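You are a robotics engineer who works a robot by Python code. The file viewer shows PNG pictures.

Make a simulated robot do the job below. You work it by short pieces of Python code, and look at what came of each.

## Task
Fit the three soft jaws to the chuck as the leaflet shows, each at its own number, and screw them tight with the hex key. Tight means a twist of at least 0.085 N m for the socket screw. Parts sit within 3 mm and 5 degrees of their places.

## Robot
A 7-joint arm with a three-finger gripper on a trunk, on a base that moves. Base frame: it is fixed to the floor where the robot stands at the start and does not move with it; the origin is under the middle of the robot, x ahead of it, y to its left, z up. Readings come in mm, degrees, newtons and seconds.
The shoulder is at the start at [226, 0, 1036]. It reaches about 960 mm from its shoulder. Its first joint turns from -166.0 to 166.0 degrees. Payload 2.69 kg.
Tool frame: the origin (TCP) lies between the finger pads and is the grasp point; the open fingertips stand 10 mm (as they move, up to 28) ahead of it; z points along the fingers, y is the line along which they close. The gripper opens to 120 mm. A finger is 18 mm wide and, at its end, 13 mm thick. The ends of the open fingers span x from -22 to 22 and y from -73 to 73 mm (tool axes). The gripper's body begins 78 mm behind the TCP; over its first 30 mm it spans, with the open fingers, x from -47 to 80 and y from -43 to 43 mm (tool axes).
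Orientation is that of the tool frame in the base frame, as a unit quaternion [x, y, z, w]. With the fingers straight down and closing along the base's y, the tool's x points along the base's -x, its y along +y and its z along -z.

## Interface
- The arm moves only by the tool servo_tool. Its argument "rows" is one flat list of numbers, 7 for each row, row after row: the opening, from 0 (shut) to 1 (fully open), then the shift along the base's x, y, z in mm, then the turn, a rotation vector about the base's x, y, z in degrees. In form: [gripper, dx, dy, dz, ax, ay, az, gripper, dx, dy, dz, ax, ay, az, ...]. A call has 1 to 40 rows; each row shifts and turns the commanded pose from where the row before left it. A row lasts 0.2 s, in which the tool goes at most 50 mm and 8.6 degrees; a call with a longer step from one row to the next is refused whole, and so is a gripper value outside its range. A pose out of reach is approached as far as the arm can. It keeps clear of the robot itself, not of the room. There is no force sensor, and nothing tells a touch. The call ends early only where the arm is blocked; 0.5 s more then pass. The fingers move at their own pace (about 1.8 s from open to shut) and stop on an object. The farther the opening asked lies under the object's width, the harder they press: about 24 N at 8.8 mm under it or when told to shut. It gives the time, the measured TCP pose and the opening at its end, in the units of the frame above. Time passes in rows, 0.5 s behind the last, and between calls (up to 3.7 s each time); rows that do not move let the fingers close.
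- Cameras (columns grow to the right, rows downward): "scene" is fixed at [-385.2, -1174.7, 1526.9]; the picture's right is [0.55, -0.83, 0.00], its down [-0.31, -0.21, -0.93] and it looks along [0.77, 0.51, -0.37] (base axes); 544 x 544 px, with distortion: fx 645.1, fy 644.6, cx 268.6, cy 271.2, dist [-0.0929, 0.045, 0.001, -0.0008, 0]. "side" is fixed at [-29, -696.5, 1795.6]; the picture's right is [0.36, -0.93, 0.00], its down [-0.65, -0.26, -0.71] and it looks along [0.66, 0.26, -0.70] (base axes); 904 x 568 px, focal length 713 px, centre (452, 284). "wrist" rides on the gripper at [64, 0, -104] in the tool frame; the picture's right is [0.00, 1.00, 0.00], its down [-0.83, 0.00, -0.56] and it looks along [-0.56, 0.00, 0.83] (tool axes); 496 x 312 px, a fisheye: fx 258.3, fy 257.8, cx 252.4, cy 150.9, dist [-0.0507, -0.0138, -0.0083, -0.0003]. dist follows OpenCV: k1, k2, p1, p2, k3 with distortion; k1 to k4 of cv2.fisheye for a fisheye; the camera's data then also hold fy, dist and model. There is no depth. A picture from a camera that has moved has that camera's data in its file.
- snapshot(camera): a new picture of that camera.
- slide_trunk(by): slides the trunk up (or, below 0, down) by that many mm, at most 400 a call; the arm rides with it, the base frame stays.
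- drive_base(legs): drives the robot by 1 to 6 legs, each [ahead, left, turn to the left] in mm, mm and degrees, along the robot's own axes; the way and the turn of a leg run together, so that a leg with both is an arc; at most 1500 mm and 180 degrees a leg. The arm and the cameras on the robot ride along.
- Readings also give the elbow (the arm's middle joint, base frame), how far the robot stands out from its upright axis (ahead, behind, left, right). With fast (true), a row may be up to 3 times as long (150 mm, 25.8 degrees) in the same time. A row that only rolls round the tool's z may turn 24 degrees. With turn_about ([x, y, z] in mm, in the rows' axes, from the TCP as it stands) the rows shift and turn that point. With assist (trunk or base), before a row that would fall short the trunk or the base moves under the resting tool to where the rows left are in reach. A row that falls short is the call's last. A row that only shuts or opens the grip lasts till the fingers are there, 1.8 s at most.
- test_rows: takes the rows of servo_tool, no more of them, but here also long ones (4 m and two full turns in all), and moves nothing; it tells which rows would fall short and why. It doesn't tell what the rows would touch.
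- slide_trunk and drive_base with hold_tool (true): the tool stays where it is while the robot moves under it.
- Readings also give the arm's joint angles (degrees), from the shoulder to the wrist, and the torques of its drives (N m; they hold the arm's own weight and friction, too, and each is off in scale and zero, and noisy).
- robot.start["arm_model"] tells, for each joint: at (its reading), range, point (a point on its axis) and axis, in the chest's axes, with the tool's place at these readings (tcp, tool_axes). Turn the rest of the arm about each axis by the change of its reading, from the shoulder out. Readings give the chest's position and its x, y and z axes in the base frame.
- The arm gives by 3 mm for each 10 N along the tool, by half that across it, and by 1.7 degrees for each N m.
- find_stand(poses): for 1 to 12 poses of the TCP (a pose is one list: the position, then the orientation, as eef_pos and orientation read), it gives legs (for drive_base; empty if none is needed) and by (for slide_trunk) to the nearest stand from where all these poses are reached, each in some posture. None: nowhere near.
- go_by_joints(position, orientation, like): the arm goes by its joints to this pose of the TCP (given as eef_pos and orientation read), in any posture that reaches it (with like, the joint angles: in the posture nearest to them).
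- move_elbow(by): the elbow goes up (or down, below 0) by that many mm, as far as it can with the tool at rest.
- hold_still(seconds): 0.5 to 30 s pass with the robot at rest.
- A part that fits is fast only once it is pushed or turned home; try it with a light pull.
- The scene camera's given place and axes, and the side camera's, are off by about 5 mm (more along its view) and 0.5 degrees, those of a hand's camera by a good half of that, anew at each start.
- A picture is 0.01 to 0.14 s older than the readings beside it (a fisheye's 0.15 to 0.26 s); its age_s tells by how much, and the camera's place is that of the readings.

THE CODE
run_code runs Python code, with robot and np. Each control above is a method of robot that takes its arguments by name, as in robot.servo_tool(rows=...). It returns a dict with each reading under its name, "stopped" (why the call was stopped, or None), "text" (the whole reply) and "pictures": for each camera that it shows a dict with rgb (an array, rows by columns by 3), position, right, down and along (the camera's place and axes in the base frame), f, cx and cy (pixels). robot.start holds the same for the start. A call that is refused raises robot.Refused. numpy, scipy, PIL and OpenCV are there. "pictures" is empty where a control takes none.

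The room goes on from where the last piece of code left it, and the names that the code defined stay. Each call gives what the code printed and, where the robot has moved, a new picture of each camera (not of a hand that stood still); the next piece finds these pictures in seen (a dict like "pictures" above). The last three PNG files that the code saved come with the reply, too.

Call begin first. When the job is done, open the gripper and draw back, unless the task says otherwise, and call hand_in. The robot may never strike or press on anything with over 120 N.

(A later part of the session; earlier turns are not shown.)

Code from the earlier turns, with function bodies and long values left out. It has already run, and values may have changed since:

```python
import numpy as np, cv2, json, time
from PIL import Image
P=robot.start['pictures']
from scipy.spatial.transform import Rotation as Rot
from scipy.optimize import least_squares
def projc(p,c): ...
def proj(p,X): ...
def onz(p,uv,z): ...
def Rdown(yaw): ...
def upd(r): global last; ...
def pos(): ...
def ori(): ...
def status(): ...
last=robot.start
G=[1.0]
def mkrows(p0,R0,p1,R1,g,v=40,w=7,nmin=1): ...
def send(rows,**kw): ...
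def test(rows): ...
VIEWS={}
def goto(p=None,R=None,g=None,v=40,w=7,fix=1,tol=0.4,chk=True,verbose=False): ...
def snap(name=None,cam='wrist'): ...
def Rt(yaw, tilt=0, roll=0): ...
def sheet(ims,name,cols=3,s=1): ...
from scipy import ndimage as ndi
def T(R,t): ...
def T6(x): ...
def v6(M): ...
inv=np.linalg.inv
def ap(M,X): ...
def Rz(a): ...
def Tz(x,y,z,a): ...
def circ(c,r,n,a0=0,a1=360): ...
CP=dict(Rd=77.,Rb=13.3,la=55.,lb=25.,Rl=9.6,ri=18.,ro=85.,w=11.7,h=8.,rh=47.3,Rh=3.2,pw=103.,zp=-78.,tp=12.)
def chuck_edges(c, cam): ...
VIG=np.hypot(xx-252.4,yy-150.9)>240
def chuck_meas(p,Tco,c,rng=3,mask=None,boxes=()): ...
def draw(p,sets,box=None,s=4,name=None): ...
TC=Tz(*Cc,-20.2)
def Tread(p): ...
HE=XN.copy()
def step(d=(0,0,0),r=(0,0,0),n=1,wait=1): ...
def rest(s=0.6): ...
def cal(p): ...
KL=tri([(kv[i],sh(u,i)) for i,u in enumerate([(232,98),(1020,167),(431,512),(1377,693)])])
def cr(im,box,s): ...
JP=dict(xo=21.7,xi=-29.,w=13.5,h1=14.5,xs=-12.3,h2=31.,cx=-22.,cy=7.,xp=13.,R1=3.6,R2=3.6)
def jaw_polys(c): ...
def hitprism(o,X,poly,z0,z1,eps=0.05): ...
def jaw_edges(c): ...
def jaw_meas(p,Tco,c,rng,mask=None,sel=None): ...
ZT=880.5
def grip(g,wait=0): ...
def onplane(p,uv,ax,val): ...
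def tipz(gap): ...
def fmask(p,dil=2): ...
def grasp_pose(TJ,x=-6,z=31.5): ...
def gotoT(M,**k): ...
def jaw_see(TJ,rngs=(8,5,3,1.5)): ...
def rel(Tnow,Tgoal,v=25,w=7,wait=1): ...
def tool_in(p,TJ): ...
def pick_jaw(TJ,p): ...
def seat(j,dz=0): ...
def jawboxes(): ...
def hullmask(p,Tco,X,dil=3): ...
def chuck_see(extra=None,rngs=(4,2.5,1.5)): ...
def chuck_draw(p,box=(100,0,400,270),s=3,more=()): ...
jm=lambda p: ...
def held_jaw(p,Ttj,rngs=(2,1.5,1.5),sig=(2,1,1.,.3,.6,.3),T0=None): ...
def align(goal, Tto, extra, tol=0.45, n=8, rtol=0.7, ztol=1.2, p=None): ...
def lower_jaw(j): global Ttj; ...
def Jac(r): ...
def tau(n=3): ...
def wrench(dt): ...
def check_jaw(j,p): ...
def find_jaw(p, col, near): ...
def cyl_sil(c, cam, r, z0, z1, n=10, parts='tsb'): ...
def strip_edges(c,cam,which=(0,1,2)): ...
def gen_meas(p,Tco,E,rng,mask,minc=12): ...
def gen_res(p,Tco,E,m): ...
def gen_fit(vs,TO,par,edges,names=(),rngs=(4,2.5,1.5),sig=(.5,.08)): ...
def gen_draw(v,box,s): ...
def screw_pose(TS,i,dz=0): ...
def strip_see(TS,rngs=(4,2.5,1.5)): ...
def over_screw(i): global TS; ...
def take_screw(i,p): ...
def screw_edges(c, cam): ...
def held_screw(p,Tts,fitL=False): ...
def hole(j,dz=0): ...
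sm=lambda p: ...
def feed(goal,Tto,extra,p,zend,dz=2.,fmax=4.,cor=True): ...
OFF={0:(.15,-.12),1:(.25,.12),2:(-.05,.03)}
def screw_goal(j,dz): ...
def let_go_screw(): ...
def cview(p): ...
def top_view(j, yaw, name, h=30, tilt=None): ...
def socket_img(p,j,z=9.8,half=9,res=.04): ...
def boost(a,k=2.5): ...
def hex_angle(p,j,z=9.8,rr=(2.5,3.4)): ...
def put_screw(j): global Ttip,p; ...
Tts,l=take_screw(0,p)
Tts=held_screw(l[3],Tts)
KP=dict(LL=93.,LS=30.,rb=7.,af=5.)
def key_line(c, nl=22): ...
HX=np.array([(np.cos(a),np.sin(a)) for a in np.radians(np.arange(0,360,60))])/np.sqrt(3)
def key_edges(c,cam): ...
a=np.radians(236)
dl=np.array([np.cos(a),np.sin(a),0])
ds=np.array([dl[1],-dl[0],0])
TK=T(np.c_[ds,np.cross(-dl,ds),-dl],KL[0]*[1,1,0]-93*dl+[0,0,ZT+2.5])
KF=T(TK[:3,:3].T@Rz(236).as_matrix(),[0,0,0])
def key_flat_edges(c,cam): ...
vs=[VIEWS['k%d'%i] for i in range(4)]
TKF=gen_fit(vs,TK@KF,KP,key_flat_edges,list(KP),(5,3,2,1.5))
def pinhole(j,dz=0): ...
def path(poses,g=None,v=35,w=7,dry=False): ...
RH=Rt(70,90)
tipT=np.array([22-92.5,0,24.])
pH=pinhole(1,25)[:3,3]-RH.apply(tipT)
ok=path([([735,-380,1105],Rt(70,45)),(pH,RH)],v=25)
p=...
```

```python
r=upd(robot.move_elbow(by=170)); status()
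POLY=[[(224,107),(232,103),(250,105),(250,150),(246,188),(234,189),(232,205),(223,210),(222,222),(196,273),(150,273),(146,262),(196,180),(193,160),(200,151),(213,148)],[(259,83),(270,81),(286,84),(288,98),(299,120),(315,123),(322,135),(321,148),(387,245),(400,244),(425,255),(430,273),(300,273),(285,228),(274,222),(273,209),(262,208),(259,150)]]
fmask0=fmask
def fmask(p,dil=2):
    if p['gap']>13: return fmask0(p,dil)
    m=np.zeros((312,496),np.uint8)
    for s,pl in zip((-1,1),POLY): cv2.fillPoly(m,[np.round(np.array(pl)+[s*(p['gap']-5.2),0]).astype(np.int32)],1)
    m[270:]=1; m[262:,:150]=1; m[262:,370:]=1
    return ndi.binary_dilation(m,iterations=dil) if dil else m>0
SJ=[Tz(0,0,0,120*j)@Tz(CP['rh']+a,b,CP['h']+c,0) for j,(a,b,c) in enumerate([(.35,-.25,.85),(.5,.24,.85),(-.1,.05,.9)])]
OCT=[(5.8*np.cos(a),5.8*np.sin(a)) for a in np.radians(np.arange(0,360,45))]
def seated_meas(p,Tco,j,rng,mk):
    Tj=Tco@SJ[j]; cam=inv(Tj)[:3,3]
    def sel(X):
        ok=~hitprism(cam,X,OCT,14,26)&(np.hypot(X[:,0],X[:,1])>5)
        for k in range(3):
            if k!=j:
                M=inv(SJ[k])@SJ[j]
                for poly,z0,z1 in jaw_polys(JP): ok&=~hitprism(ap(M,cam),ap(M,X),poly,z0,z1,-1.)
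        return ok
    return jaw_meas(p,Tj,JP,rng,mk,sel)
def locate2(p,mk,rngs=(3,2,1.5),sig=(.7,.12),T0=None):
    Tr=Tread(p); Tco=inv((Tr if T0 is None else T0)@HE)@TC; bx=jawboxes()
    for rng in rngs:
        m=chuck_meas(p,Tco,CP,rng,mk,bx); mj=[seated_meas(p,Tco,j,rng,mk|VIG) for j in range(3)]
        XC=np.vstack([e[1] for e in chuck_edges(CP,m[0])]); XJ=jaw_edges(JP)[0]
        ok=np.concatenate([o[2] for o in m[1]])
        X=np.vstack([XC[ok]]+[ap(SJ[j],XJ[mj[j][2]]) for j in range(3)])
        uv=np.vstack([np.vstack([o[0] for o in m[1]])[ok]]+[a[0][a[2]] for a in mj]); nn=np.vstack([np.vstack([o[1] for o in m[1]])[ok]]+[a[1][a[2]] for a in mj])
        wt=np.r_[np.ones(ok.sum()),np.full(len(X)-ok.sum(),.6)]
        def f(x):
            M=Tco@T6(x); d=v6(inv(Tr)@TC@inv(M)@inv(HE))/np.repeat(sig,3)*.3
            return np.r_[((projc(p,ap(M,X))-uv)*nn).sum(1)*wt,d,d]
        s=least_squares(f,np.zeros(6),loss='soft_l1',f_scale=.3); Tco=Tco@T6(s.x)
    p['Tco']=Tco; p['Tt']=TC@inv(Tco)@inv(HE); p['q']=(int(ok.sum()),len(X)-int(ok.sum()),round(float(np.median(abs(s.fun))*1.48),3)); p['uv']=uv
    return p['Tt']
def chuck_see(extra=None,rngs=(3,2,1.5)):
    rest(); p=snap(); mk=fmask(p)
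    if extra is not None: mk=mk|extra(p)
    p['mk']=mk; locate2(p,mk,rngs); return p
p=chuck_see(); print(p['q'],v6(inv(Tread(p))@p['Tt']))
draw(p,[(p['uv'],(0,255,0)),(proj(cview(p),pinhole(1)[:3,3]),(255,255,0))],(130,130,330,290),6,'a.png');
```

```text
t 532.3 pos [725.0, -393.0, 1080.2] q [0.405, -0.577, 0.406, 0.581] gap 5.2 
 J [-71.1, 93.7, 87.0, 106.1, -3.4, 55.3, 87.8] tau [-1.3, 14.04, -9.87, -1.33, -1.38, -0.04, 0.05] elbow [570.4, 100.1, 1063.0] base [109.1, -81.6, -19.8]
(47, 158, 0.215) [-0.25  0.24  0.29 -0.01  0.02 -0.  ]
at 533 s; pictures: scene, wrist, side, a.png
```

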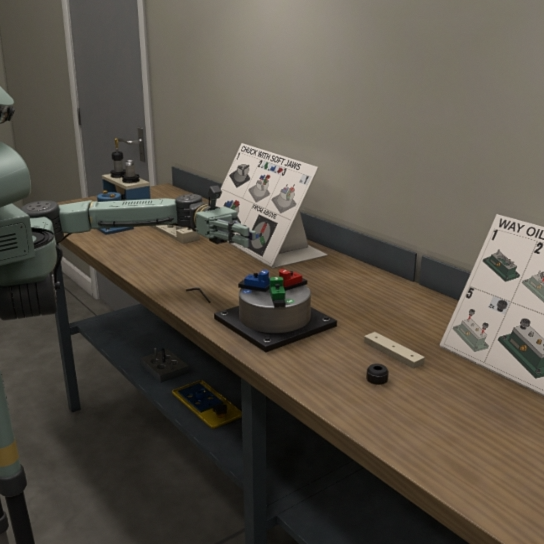

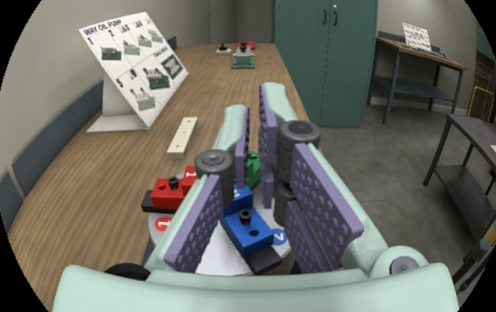

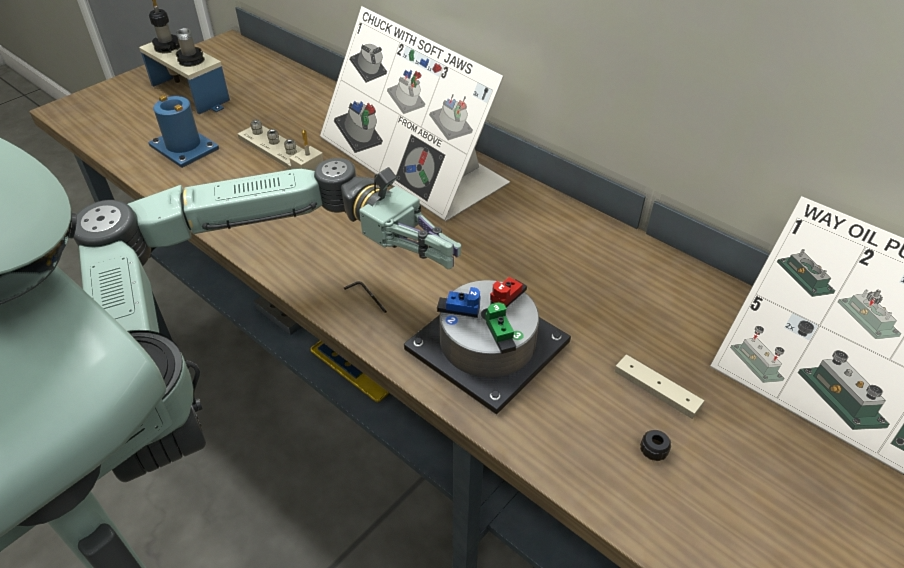

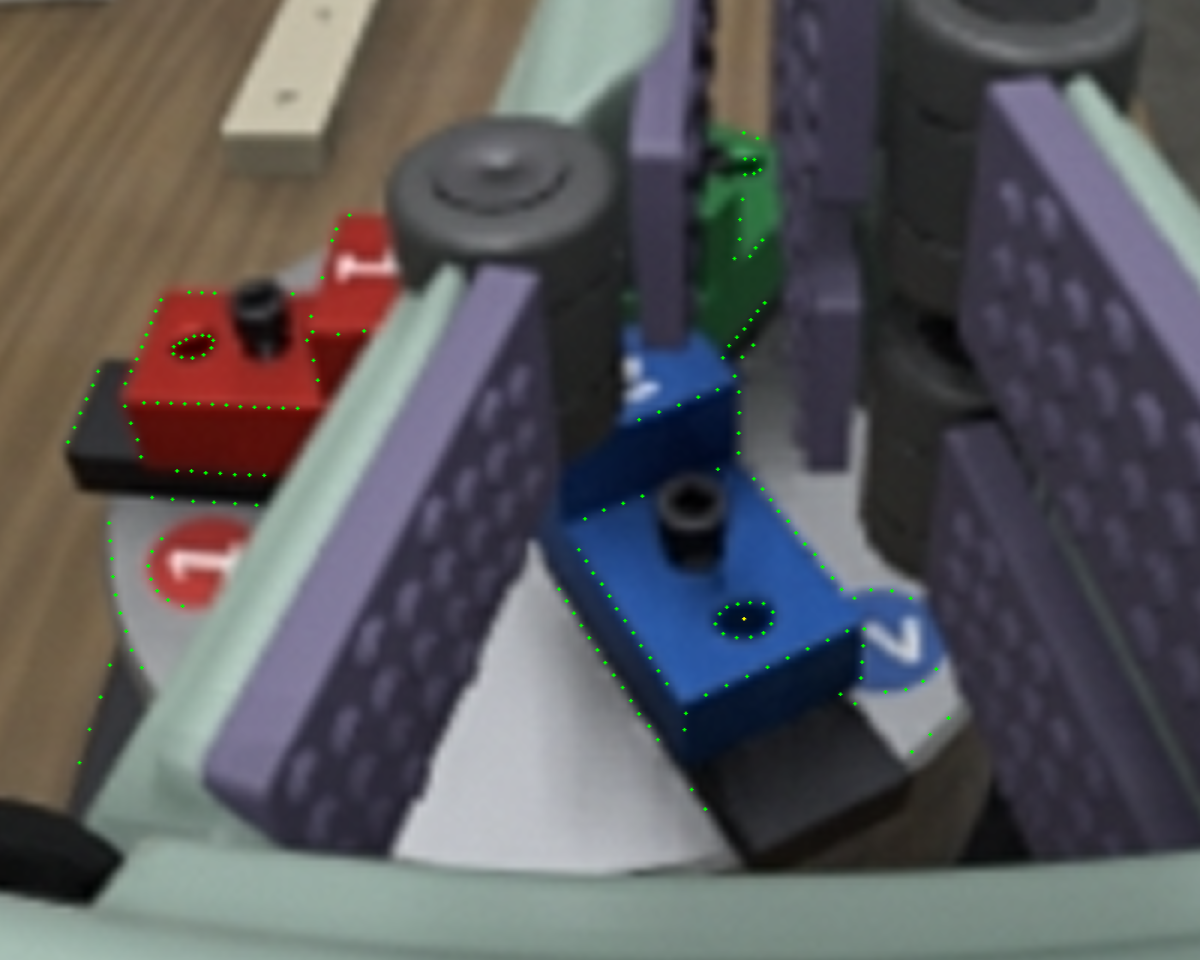

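```python
path([([735,-380,1105],Rt(70,45)),([760,-300,1060],Rt(70,0))],v=25); status()
grip(0.3)
def key_grasp(TKF,dz=0,s=22): return TKF@T(Rdown(0),[s,0,-2.5+27+dz])
goto([770,-240,1020],Rdown(150),fix=0); gotoT(key_grasp(TKF,40),fix=0)
def key_see(TKF,rngs=(6,4,2,1.5)):
    rest(); p=snap(); TKF=gen_fit([p],TKF,KP,key_flat_edges,(),rngs,(.01,.08)); return TKF,p
TKF,p=key_see(TKF); status()
Image.fromarray(gen_draw(p,(150,0,350,200),4)).save('a.png')
```

```text
t 536.3 pos [759.5, -299.9, 1059.1] q [-0.575, 0.818, -0.001, 0.0] gap 5.2 
 J [-57.5, 118.1, 74.8, 96.9, 59.8, 99.9, 44.2] tau [-1.05, 14.56, -7.85, -4.15, -0.09, -0.18, 0.05] elbow [585.2, 10.9, 1213.8] base [109.1, -81.6, -19.8]
res 0.135 pose [ 786.16 -205.77  881.52   -0.     -0.   -124.73] [72]
t 543.9 pos [773.4, -225.4, 946.5] q [0.885, 0.465, -0.001, -0.001] gap 35.9 
 J [-68.1, 109.0, 81.7, 107.4, 69.3, 91.9, -116.2] tau [-1.34, 14.63, -8.73, -3.41, 0.01, -0.09, 0.09] elbow [570.5, 71.9, 1157.9] base [109.1, -81.6, -19.8]
at 544 s; pictures: scene, wrist, side, a.png
```

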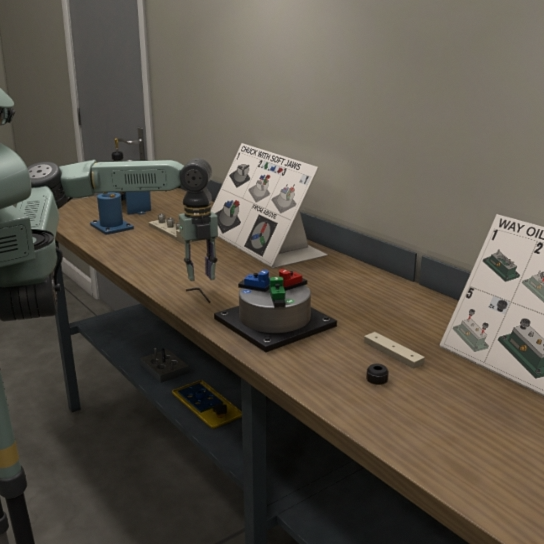

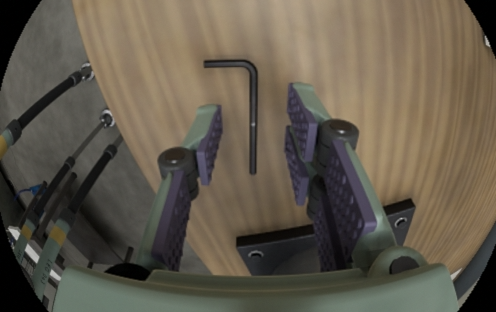

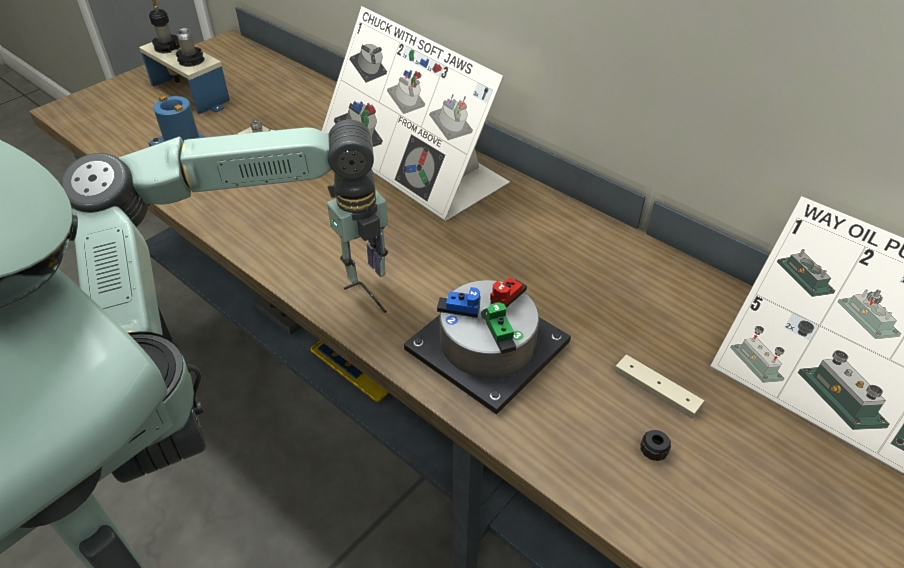

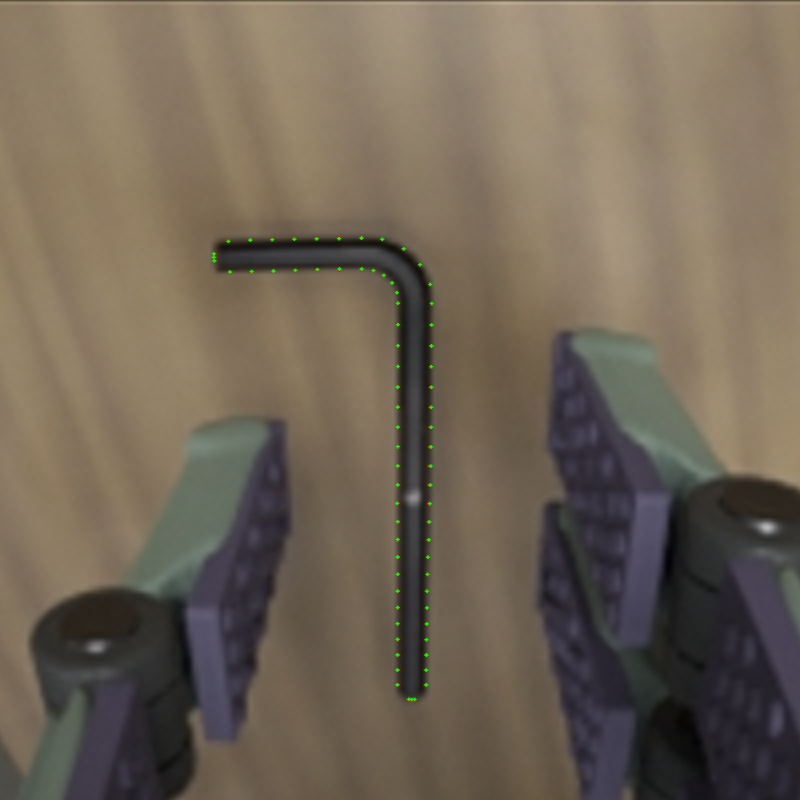

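```python
grip(0.13)
rel(tool_in(p,TKF),key_grasp(TKF,10),v=12); TKF,p=key_see(TKF,(3,2,1.5)); print(v6(inv(key_grasp(TKF))@tool_in(p,TKF)))
rel(tool_in(p,TKF),key_grasp(TKF,5),v=5); TKF,p=key_see(TKF,(3,2,1.5)); print(v6(inv(key_grasp(TKF))@tool_in(p,TKF)))
t0=tau(2)
for i in range(10):
    step((0,0,-1)); TKF,p=key_see(TKF,(3,1.5)); w=wrench(tau(1)-t0)
    print(i,'off',v6(inv(key_grasp(TKF))@tool_in(p,TKF)),'z',Tread(p)[2,3].round(1),'F',w[:3],'M',w[3:])
    if w[2]>1.5: break
Image.fromarray(gen_draw(p,(170,50,330,230),4)).save('a.png')
```

```text
res 0.149 pose [ 785.38 -204.63  882.07   -0.     -0.   -124.7 ] [67]
[-0.57 -0.07 -9.5   0.13 -0.1   0.28]
res 0.133 pose [ 786.48 -205.11  880.75   -0.     -0.   -124.65] [67]
[ 0.18  0.12 -5.62  0.14 -0.13 -0.21]
res 0.165 pose [ 785.55 -205.53  881.54   -0.     -0.   -124.76] [67]
0 off [ 0.13  0.1  -4.41  0.17 -0.14 -0.25] z 910.5 F [-0.05 -0.04 -0.17] M [ 0.03 -0.03  0.02]
res 0.107 pose [ 786.26 -206.02  882.38   -0.     -0.   -124.65] [69]
1 off [ 0.02  0.09 -3.07  0.12 -0.15 -0.23] z 909.9 F [ 0.5  -0.1  -0.21] M [ 0.05  0.12 -0.  ]
res 0.109 pose [ 785.91 -204.94  882.03   -0.     -0.   -124.65] [67]
2 off [ 0.73  0.22 -2.14  0.09 -0.17 -0.23] z 908.7 F [ 0.41 -0.04  0.08] M [ 0.02  0.1  -0.02]
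res 0.115 pose [ 786.63 -204.5   881.88   -0.     -0.   -124.71] [66]
3 off [ 0.7   0.23 -0.88  0.13 -0.1  -0.24] z 907.3 F [0.18 0.38 0.4 ] M [-0.03 -0.03  0.01]
res 0.116 pose [ 786.62 -204.53  881.81   -0.     -0.   -124.69] [67]
4 off [ 0.68  0.21 -0.85  0.01 -0.07 -0.22] z 907.2 F [0.52 0.16 2.49] M [-0.02  0.04  0.  ]
at 557 s; pictures: scene, wrist, side, a.png
```

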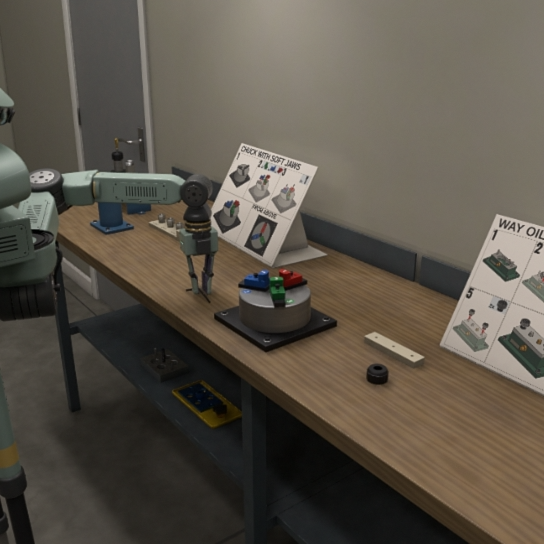

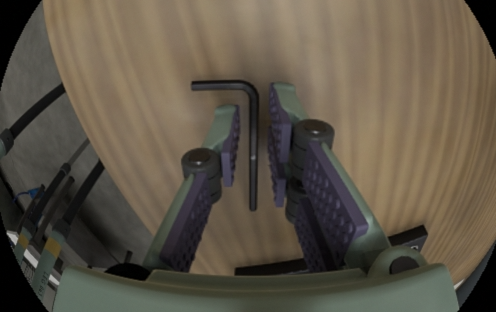

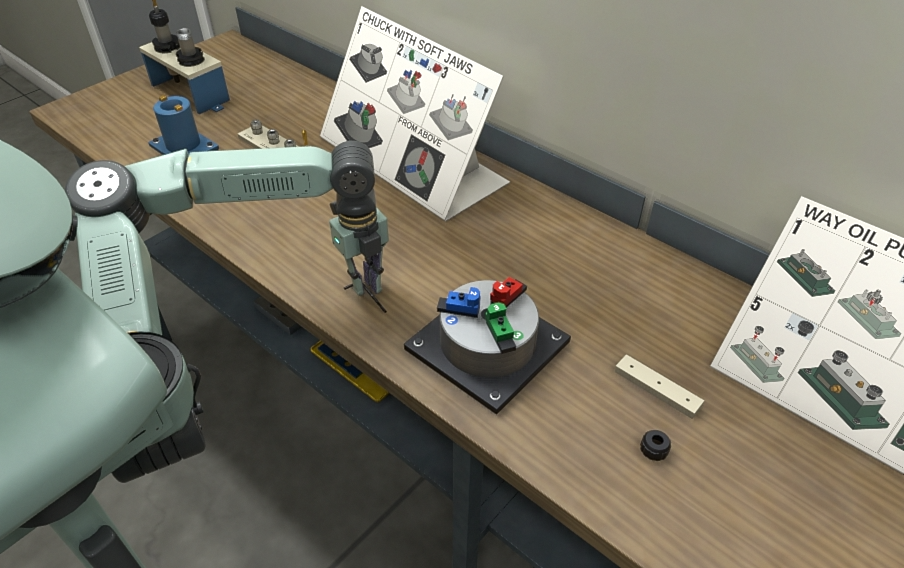

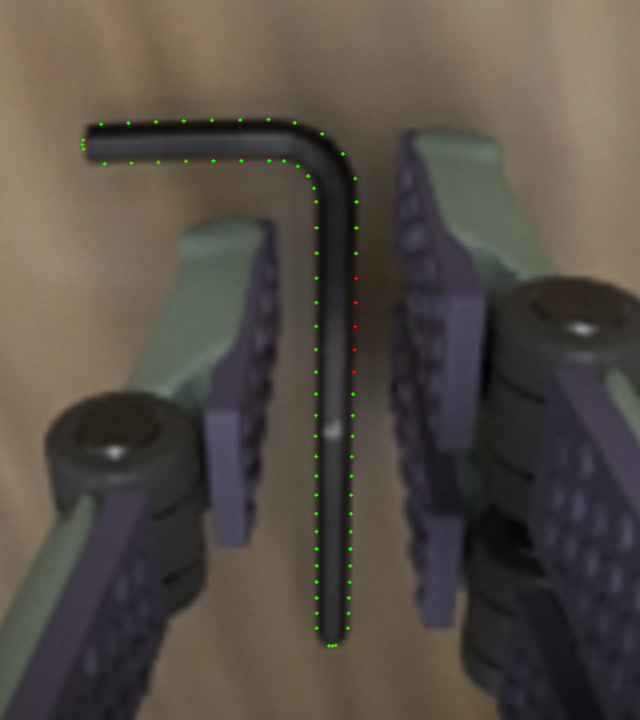

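```python
Ttk=HE@p['Tjo']@inv(KF); print(v6(Ttk)[:3],ap(Ttk,[[0,0,-KP['LL']],[KP['LS'],0,0]]))
def held_key(p,Ttk,sig=(1,1,1,2,2,10),rngs=(4,2,1.5),T0=None,dil=0,show=True):
    T0=Ttk.copy() if T0 is None else T0; mk=fmask(p,dil)|VIG
    for rng in rngs:
        cam=inv(inv(HE)@Ttk)[:3,3]; E=key_edges(KP,cam); m=gen_meas(p,inv(HE)@Ttk,E,rng,mk,6)
        s=least_squares(lambda x:np.r_[gen_res(p,inv(HE)@Ttk@T6(x),E,m),v6(inv(T0)@Ttk@T6(x))/sig*.35],np.zeros(6),loss='soft_l1',f_scale=.35); Ttk=Ttk@T6(s.x)
    p['Tjo']=inv(HE)@Ttk; p['m']=m; p['E']=E
    if show: print('key: corner',Ttk[:3,3],'tip',ap(Ttk,[0,0,-KP['LL']]),'short end',ap(Ttk,[KP['LS'],0,0]),int(m[2].sum()),round(np.median(abs(s.fun))*1.48,2))
    return Ttk
print('gap',grip(0.0,3)); rest(); a=snap(); print(wrench(tau(1)-t0)); Ttk=held_key(a,Ttk)
step((0,0,6),n=3); rest(); b=snap(); Ttk=held_key(b,Ttk); print(last['finger_gap'])
step((0,0,24),n=4); rest(); c=snap(); Ttk=held_key(c,Ttk); print(last['finger_gap'])
sheet([gen_draw(x,(180,60,300,225),5) for x in (a,b,c)],'a.png',3)
```

```text
[21.35 -0.12 25.32] [[-71.14  -0.48  25.44]
 [ 21.48 -33.33  25.33]]
gap 6.5
[ 0.39  0.11  0.52  0.    0.12 -0.  ]
key: corner [21.26  0.1  25.28] tip [-71.23  -0.22  24.57] short end [ 21.38 -33.1   24.84] 57 0.1
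key: corner [21.3   0.16 25.14] tip [-71.2   -0.25  24.58] short end [ 21.45 -33.04  24.64] 52 0.1
6.5
key: corner [21.13  0.05 25.84] tip [-71.36  -0.22  24.7 ] short end [ 21.23 -33.15  25.28] 59 0.09
6.5
at 563 s; pictures: scene, wrist, side, a.png
```

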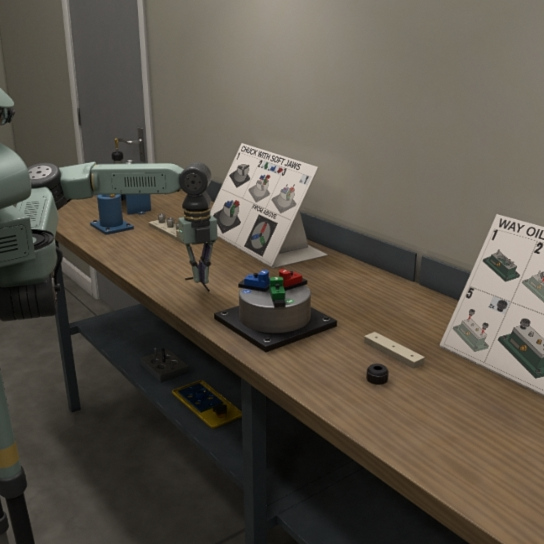

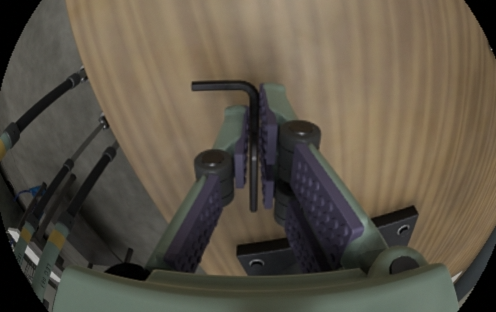

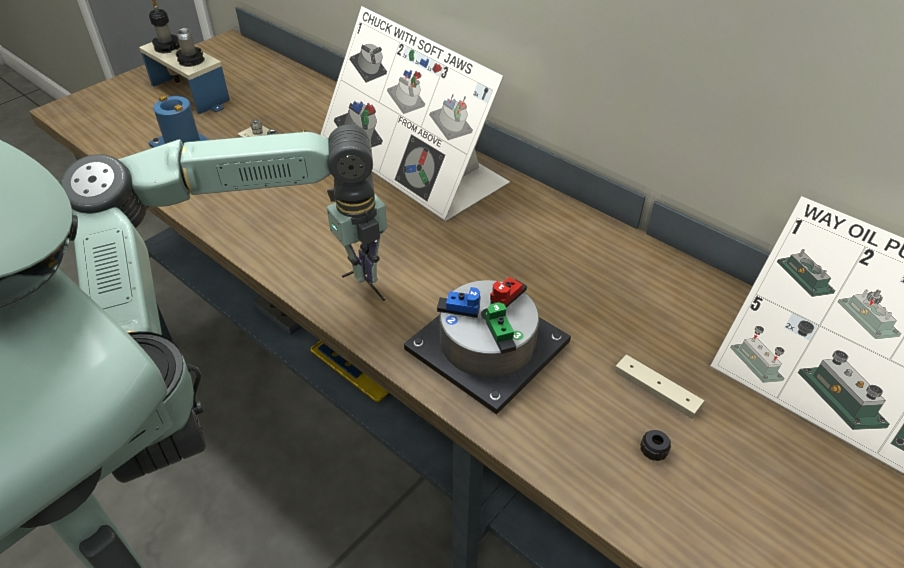

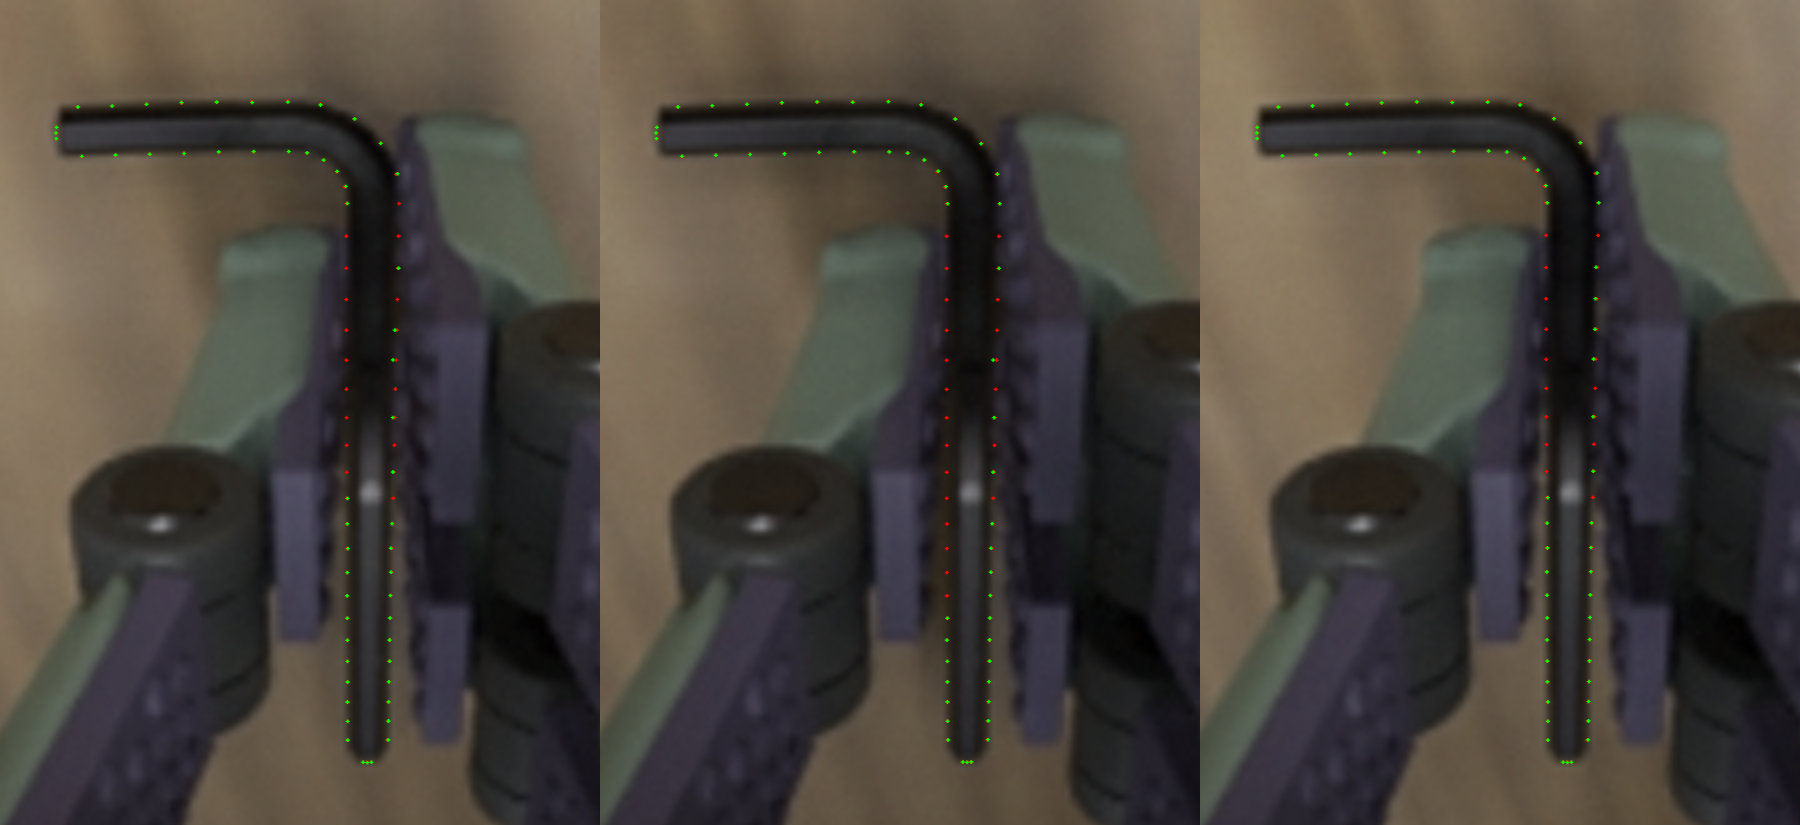

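```python
Ttk=held_key(b,Ttk,show=False); TtkH=Ttk.copy(); KEY_PICK=Tread(a).copy()
Ktip=lambda: Ttk@Tz(0,0,-KP['LL'],0)
def stand_goal(dz,yaw=-20): return Tz(*pinhole(1,dz)[:3,3],yaw)
goto(pos()+[0,0,90],fix=0,v=25); goto([765,-280,1080],Rdown(150),fix=0,v=25); goto([760,-300,1100],Rdown(70),fix=0,v=25)
M=stand_goal(25)@inv(Ktip())
if path([([735,-380,1115],Rt(70,45)),(M[:3,3],Rot.from_matrix(M[:3,:3]))],v=25,w=5):
    if last['elbow'][2]<1030: upd(robot.move_elbow(by=1070-last['elbow'][2]))
    km=lambda p:hullmask(p,inv(HE)@Ttk,np.vstack([circ([0,0,0],3,8)[0],circ([0,0,-KP['LL']],3,8)[0]]),2)
    p=chuck_see(km); uv=p['uv']; T2=held_key(p,Ttk); status(); print(p['q'],v6(inv(stand_goal(0))@p['Tt']@Ktip()))
    sheet([gen_draw(p,(180,60,300,260),5),draw(p,[(uv,(0,255,0))],(180,60,300,260),5)],'a.png',2)
```

```text
key: corner [24.65  2.18 25.68] tip [-67.8   -0.7   25.17] short end [ 25.68 -30.97  27.1 ] 5 0.29
t 576.8 pos [726.2, -389.7, 1079.4] q [0.4, -0.581, 0.402, 0.584] gap 0.0 
 J [-70.9, 95.5, 87.4, 105.0, -5.7, 56.9, 88.9] tau [-1.3, 14.03, -9.84, -1.3, -1.42, -0.1, 0.03] elbow [571.1, 98.9, 1069.6] base [109.1, -81.6, -19.8]
(44, 121, 0.243) [ 0.73  0.21 25.09  0.12 -0.2   0.06]
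at 577 s; pictures: scene, wrist, side, a.png
```

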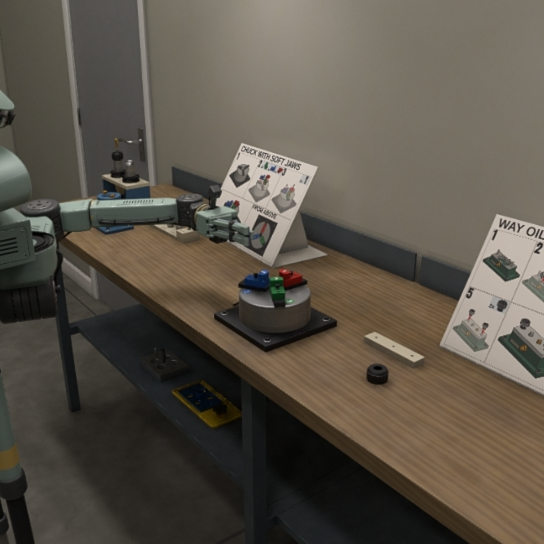

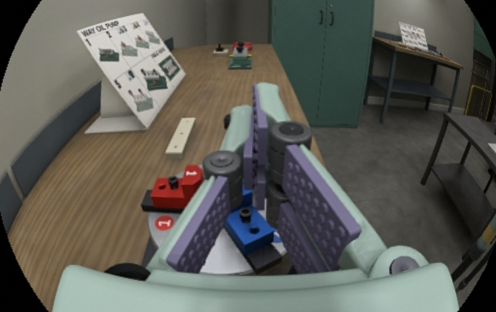

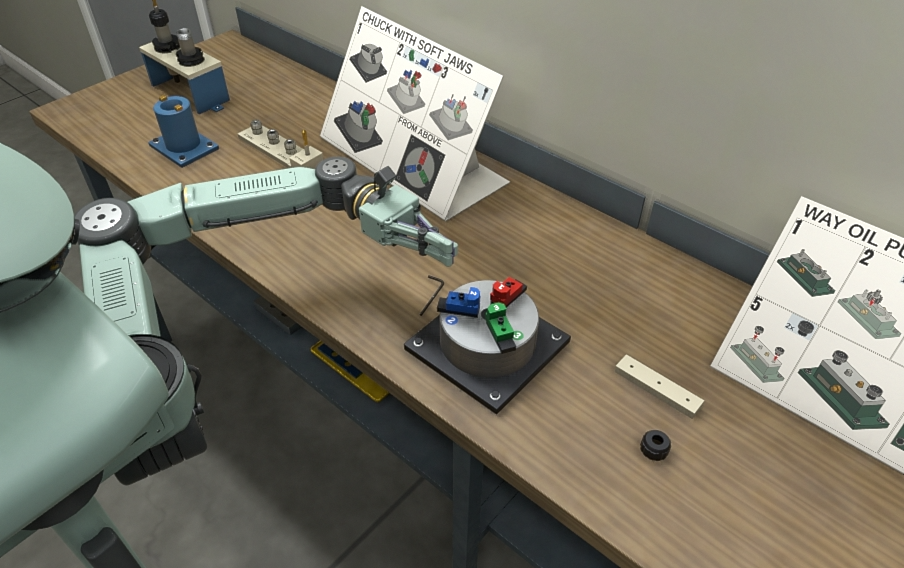

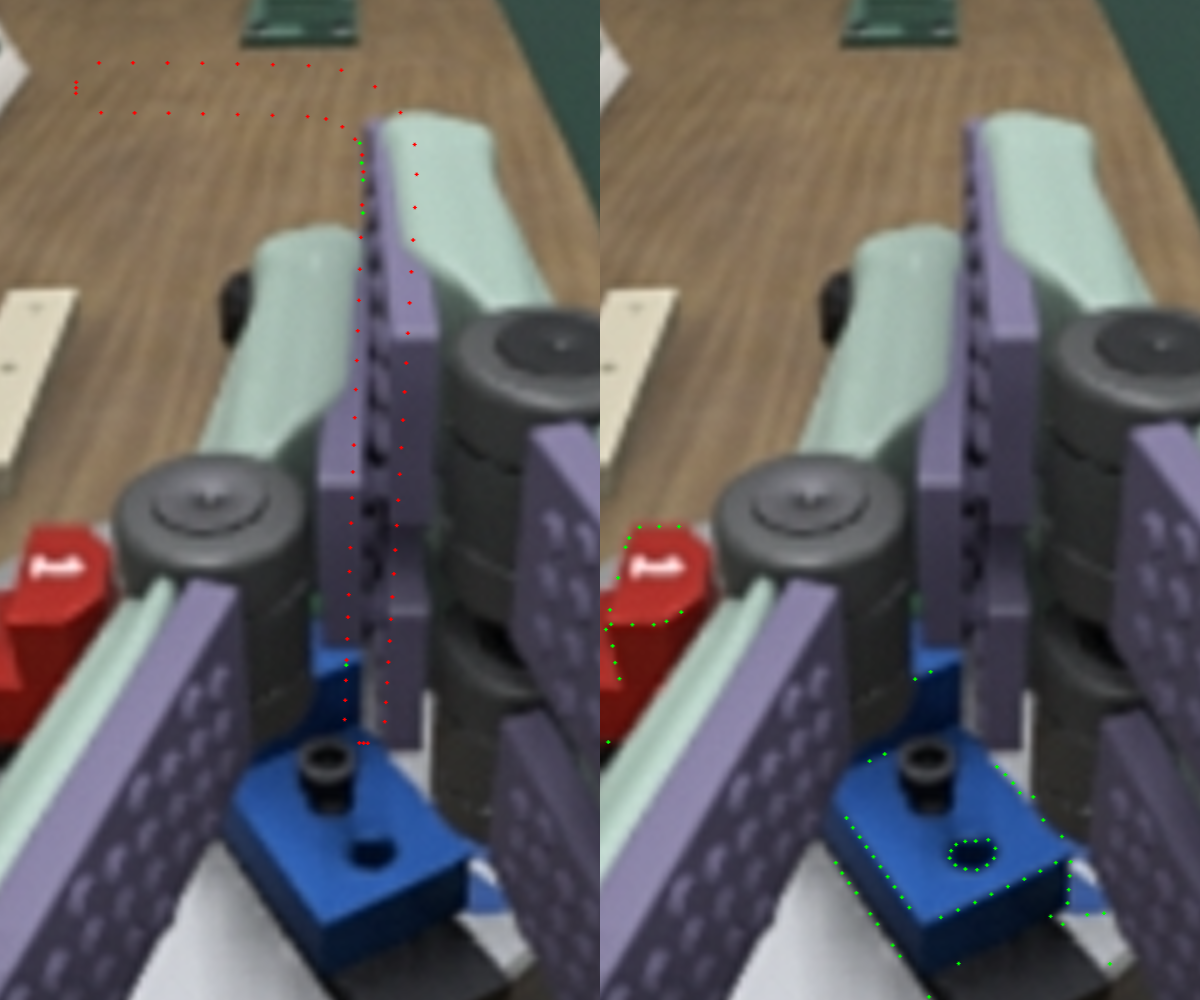

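```python
path([([735,-380,1115],Rt(70,45)),([760,-300,1080],Rt(70,0))],v=25); grip(1.0)
sv=seen['side']; print(onz(sv,[(420,315),(443,281),(428,277)],867)-onz(P['side'],(385,311),867)+KL[0]*[1,1,0])
goto([770,-300,1030],Rdown(70),fix=0); rest(); p=snap('k5'); status()
Image.fromarray(cr(p,(0,0,496,280),3)).save('a.png')
```

```text
[[ 747.19 -344.02    0.  ]
 [ 842.64 -349.82    0.  ]
 [ 842.37 -319.57    0.  ]]
t 583.3 pos [768.8, -299.9, 1027.6] q [-0.572, 0.82, -0.001, -0.002] gap 119.6 
 J [-56.7, 115.2, 76.4, 97.5, 62.5, 98.9, 44.5] tau [-1.38, 14.7, -8.16, -4.12, -0.06, -0.06, 0.08] elbow [596.0, 9.6, 1192.9] base [109.1, -81.6, -19.8]
at 583 s; pictures: scene, wrist, side, a.png
```

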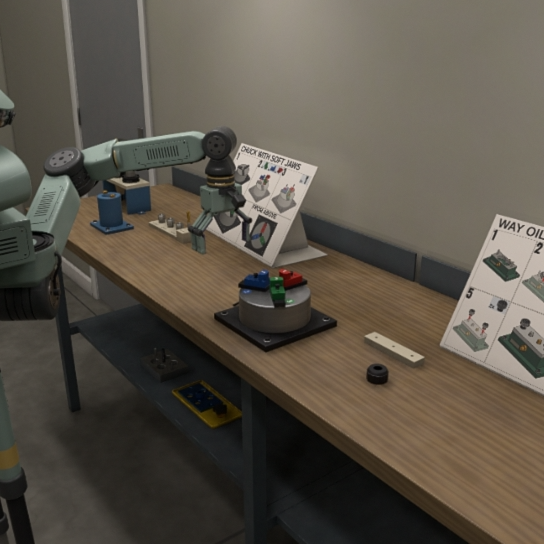

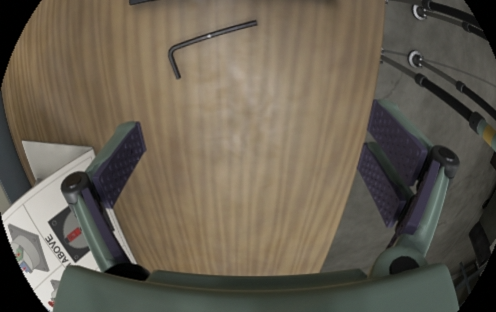

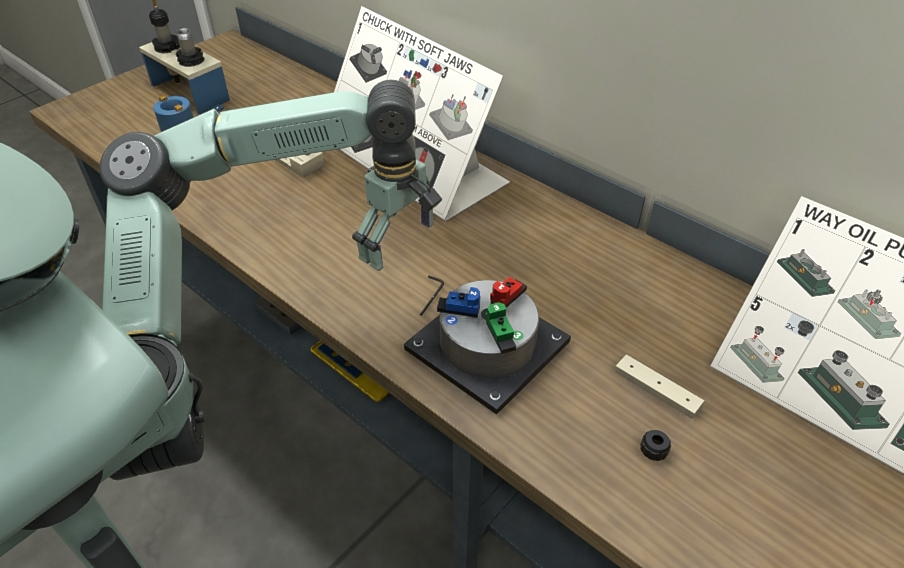

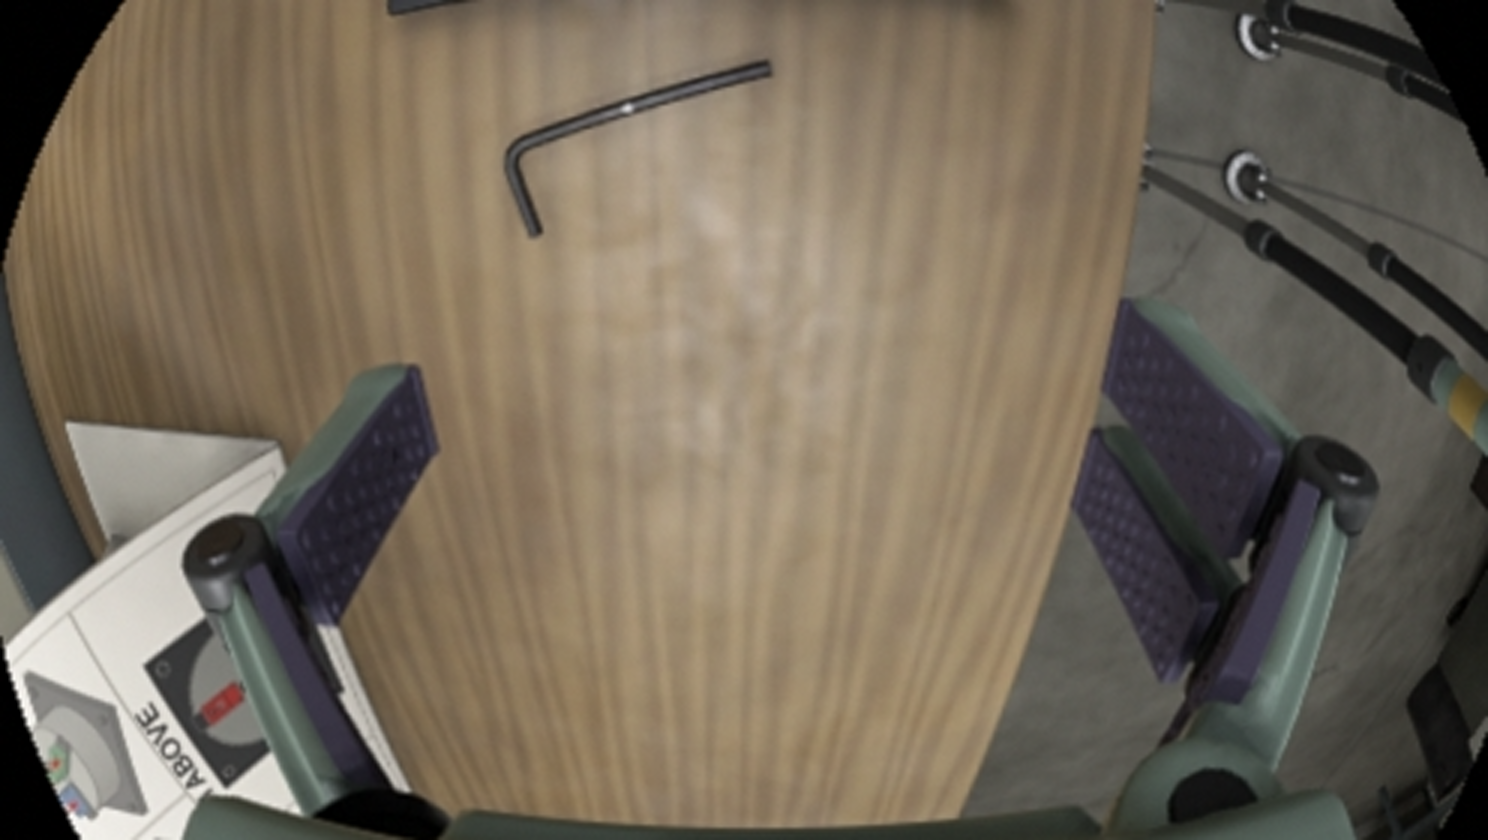

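```python
q=cal(p); A=onz(q,[(256,22),(168,50)],882.5); d=A[0]-A[1]; a=np.degrees(np.arctan2(d[1],d[0])); print(A,a)
TKF=Tz(*(A[0]-92.5*d/np.linalg.norm(d))[:2],882,a); TKF=gen_fit([p],TKF,KP,key_flat_edges,(),(5,3,2),(.01,.08))
def pick_flat(TKF,s=22,f=3.5):
    grip(0.3); gotoT(key_grasp(TKF,110,s),fix=0); gotoT(key_grasp(TKF,40,s),fix=0)
    TKF,p=key_see(TKF); grip(0.11)
    rel(tool_in(p,TKF),key_grasp(TKF,10,s),v=12); TKF,p=key_see(TKF,(3,2,1.5))
    rel(tool_in(p,TKF),key_grasp(TKF,3.5,s),v=5); TKF,p=key_see(TKF,(3,2,1.5))
    t0=tau(2)
    for i in range(10):
        step((0,0,-1)); TKF,p=key_see(TKF,(3,1.5)); w=wrench(tau(1)-t0)
        print(i,'off',v6(inv(key_grasp(TKF,0,s))@tool_in(p,TKF)),'F',w[:3])
        if w[2]>f: break
    return TKF,p,t0
TKF,p,t0=pick_flat(TKF)
Ttk=HE@p['Tjo']@inv(KF)
print('gap',grip(0.0,2)); rest(); a=snap(); print(wrench(tau(1)-t0)); Ttk=held_key(a,Ttk)
step((0,0,4.5),n=3); L=[a]
for i in range(6):
    rest(2); b=snap(); Ttk=held_key(b,Ttk); print(last['clock'],last['finger_gap']); L.append(b)
sheet([gen_draw(x,(180,60,300,225),4) for x in (L[0],L[1],L[3],L[-1])],'a.png',4)
```

```text
[[ 750.35 -341.83  882.5 ]
 [ 841.22 -349.34  882.5 ]] 175.2801451946437
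res 0.212 pose [ 841.79 -349.68  880.99    0.      0.    174.89] [72]
res 0.128 pose [ 840.99 -349.11  881.1     0.      0.    174.86] [72]
res 0.138 pose [ 841.64 -349.13  882.22    0.      0.    174.79] [61]
res 0.076 pose [ 840.88 -349.38  882.14    0.      0.    174.81] [61]
res 0.124 pose [ 841.7  -349.67  881.92    0.      0.    174.83] [60]
0 off [-0.   -0.66 -2.15  0.07 -0.28  0.08] F [-0.1  -0.17 -0.06]
res 0.127 pose [ 841.28 -349.88  882.18    0.      0.    174.89] [61]
1 off [-0.03 -0.62 -1.04  0.08 -0.28  0.14] F [-0.16  0.15 -0.07]
res 0.156 pose [ 841.47 -349.67  882.4     0.      0.    174.94] [61]
2 off [-0.17 -0.54 -0.94  0.02 -0.02 -0.1 ] F [ 0.24 -0.38  1.98]
res 0.149 pose [ 841.42 -349.69  882.34    0.      0.    174.95] [61]
3 off [-0.15 -0.54 -0.99  0.01 -0.02 -0.1 ] F [-0.22  0.03  3.95]
gap 6.6
[ 0.45 -0.    3.25  0.06  0.1  -0.03]
key: corner [22.28  0.22 24.99] tip [-70.22  -0.28  24.71] short end [ 22.46 -32.98  24.38] 56 0.07
key: corner [22.32  0.26 24.8 ] tip [-70.17  -0.23  24.72] short end [ 22.5  -32.93  24.2 ] 55 0.09
610.5 6.6
key: corner [22.33  0.27 24.72] tip [-70.16  -0.23  24.7 ] short end [ 22.51 -32.93  24.18] 58 0.09
612.5 6.6
key: corner [22.33  0.24 24.79] tip [-70.17  -0.22  24.74] short end [ 22.5  -32.95  24.22] 57 0.06
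614.5 6.6
key: corner [22.3   0.22 24.91] tip [-70.19  -0.21  24.71] short end [ 22.45 -32.98  24.34] 56 0.08
616.5 6.6
key: corner [22.31  0.22 24.91] tip [-70.18  -0.21  24.7 ] short end [ 22.47 -32.97  24.26] 55 0.09
618.5 6.6
key: corner [22.31  0.22 24.9 ] tip [-70.19  -0.21  24.76] short end [ 22.46 -32.98  24.31] 55 0.08
620.5 6.6
at 621 s; pictures: scene, wrist, side, a.png
```

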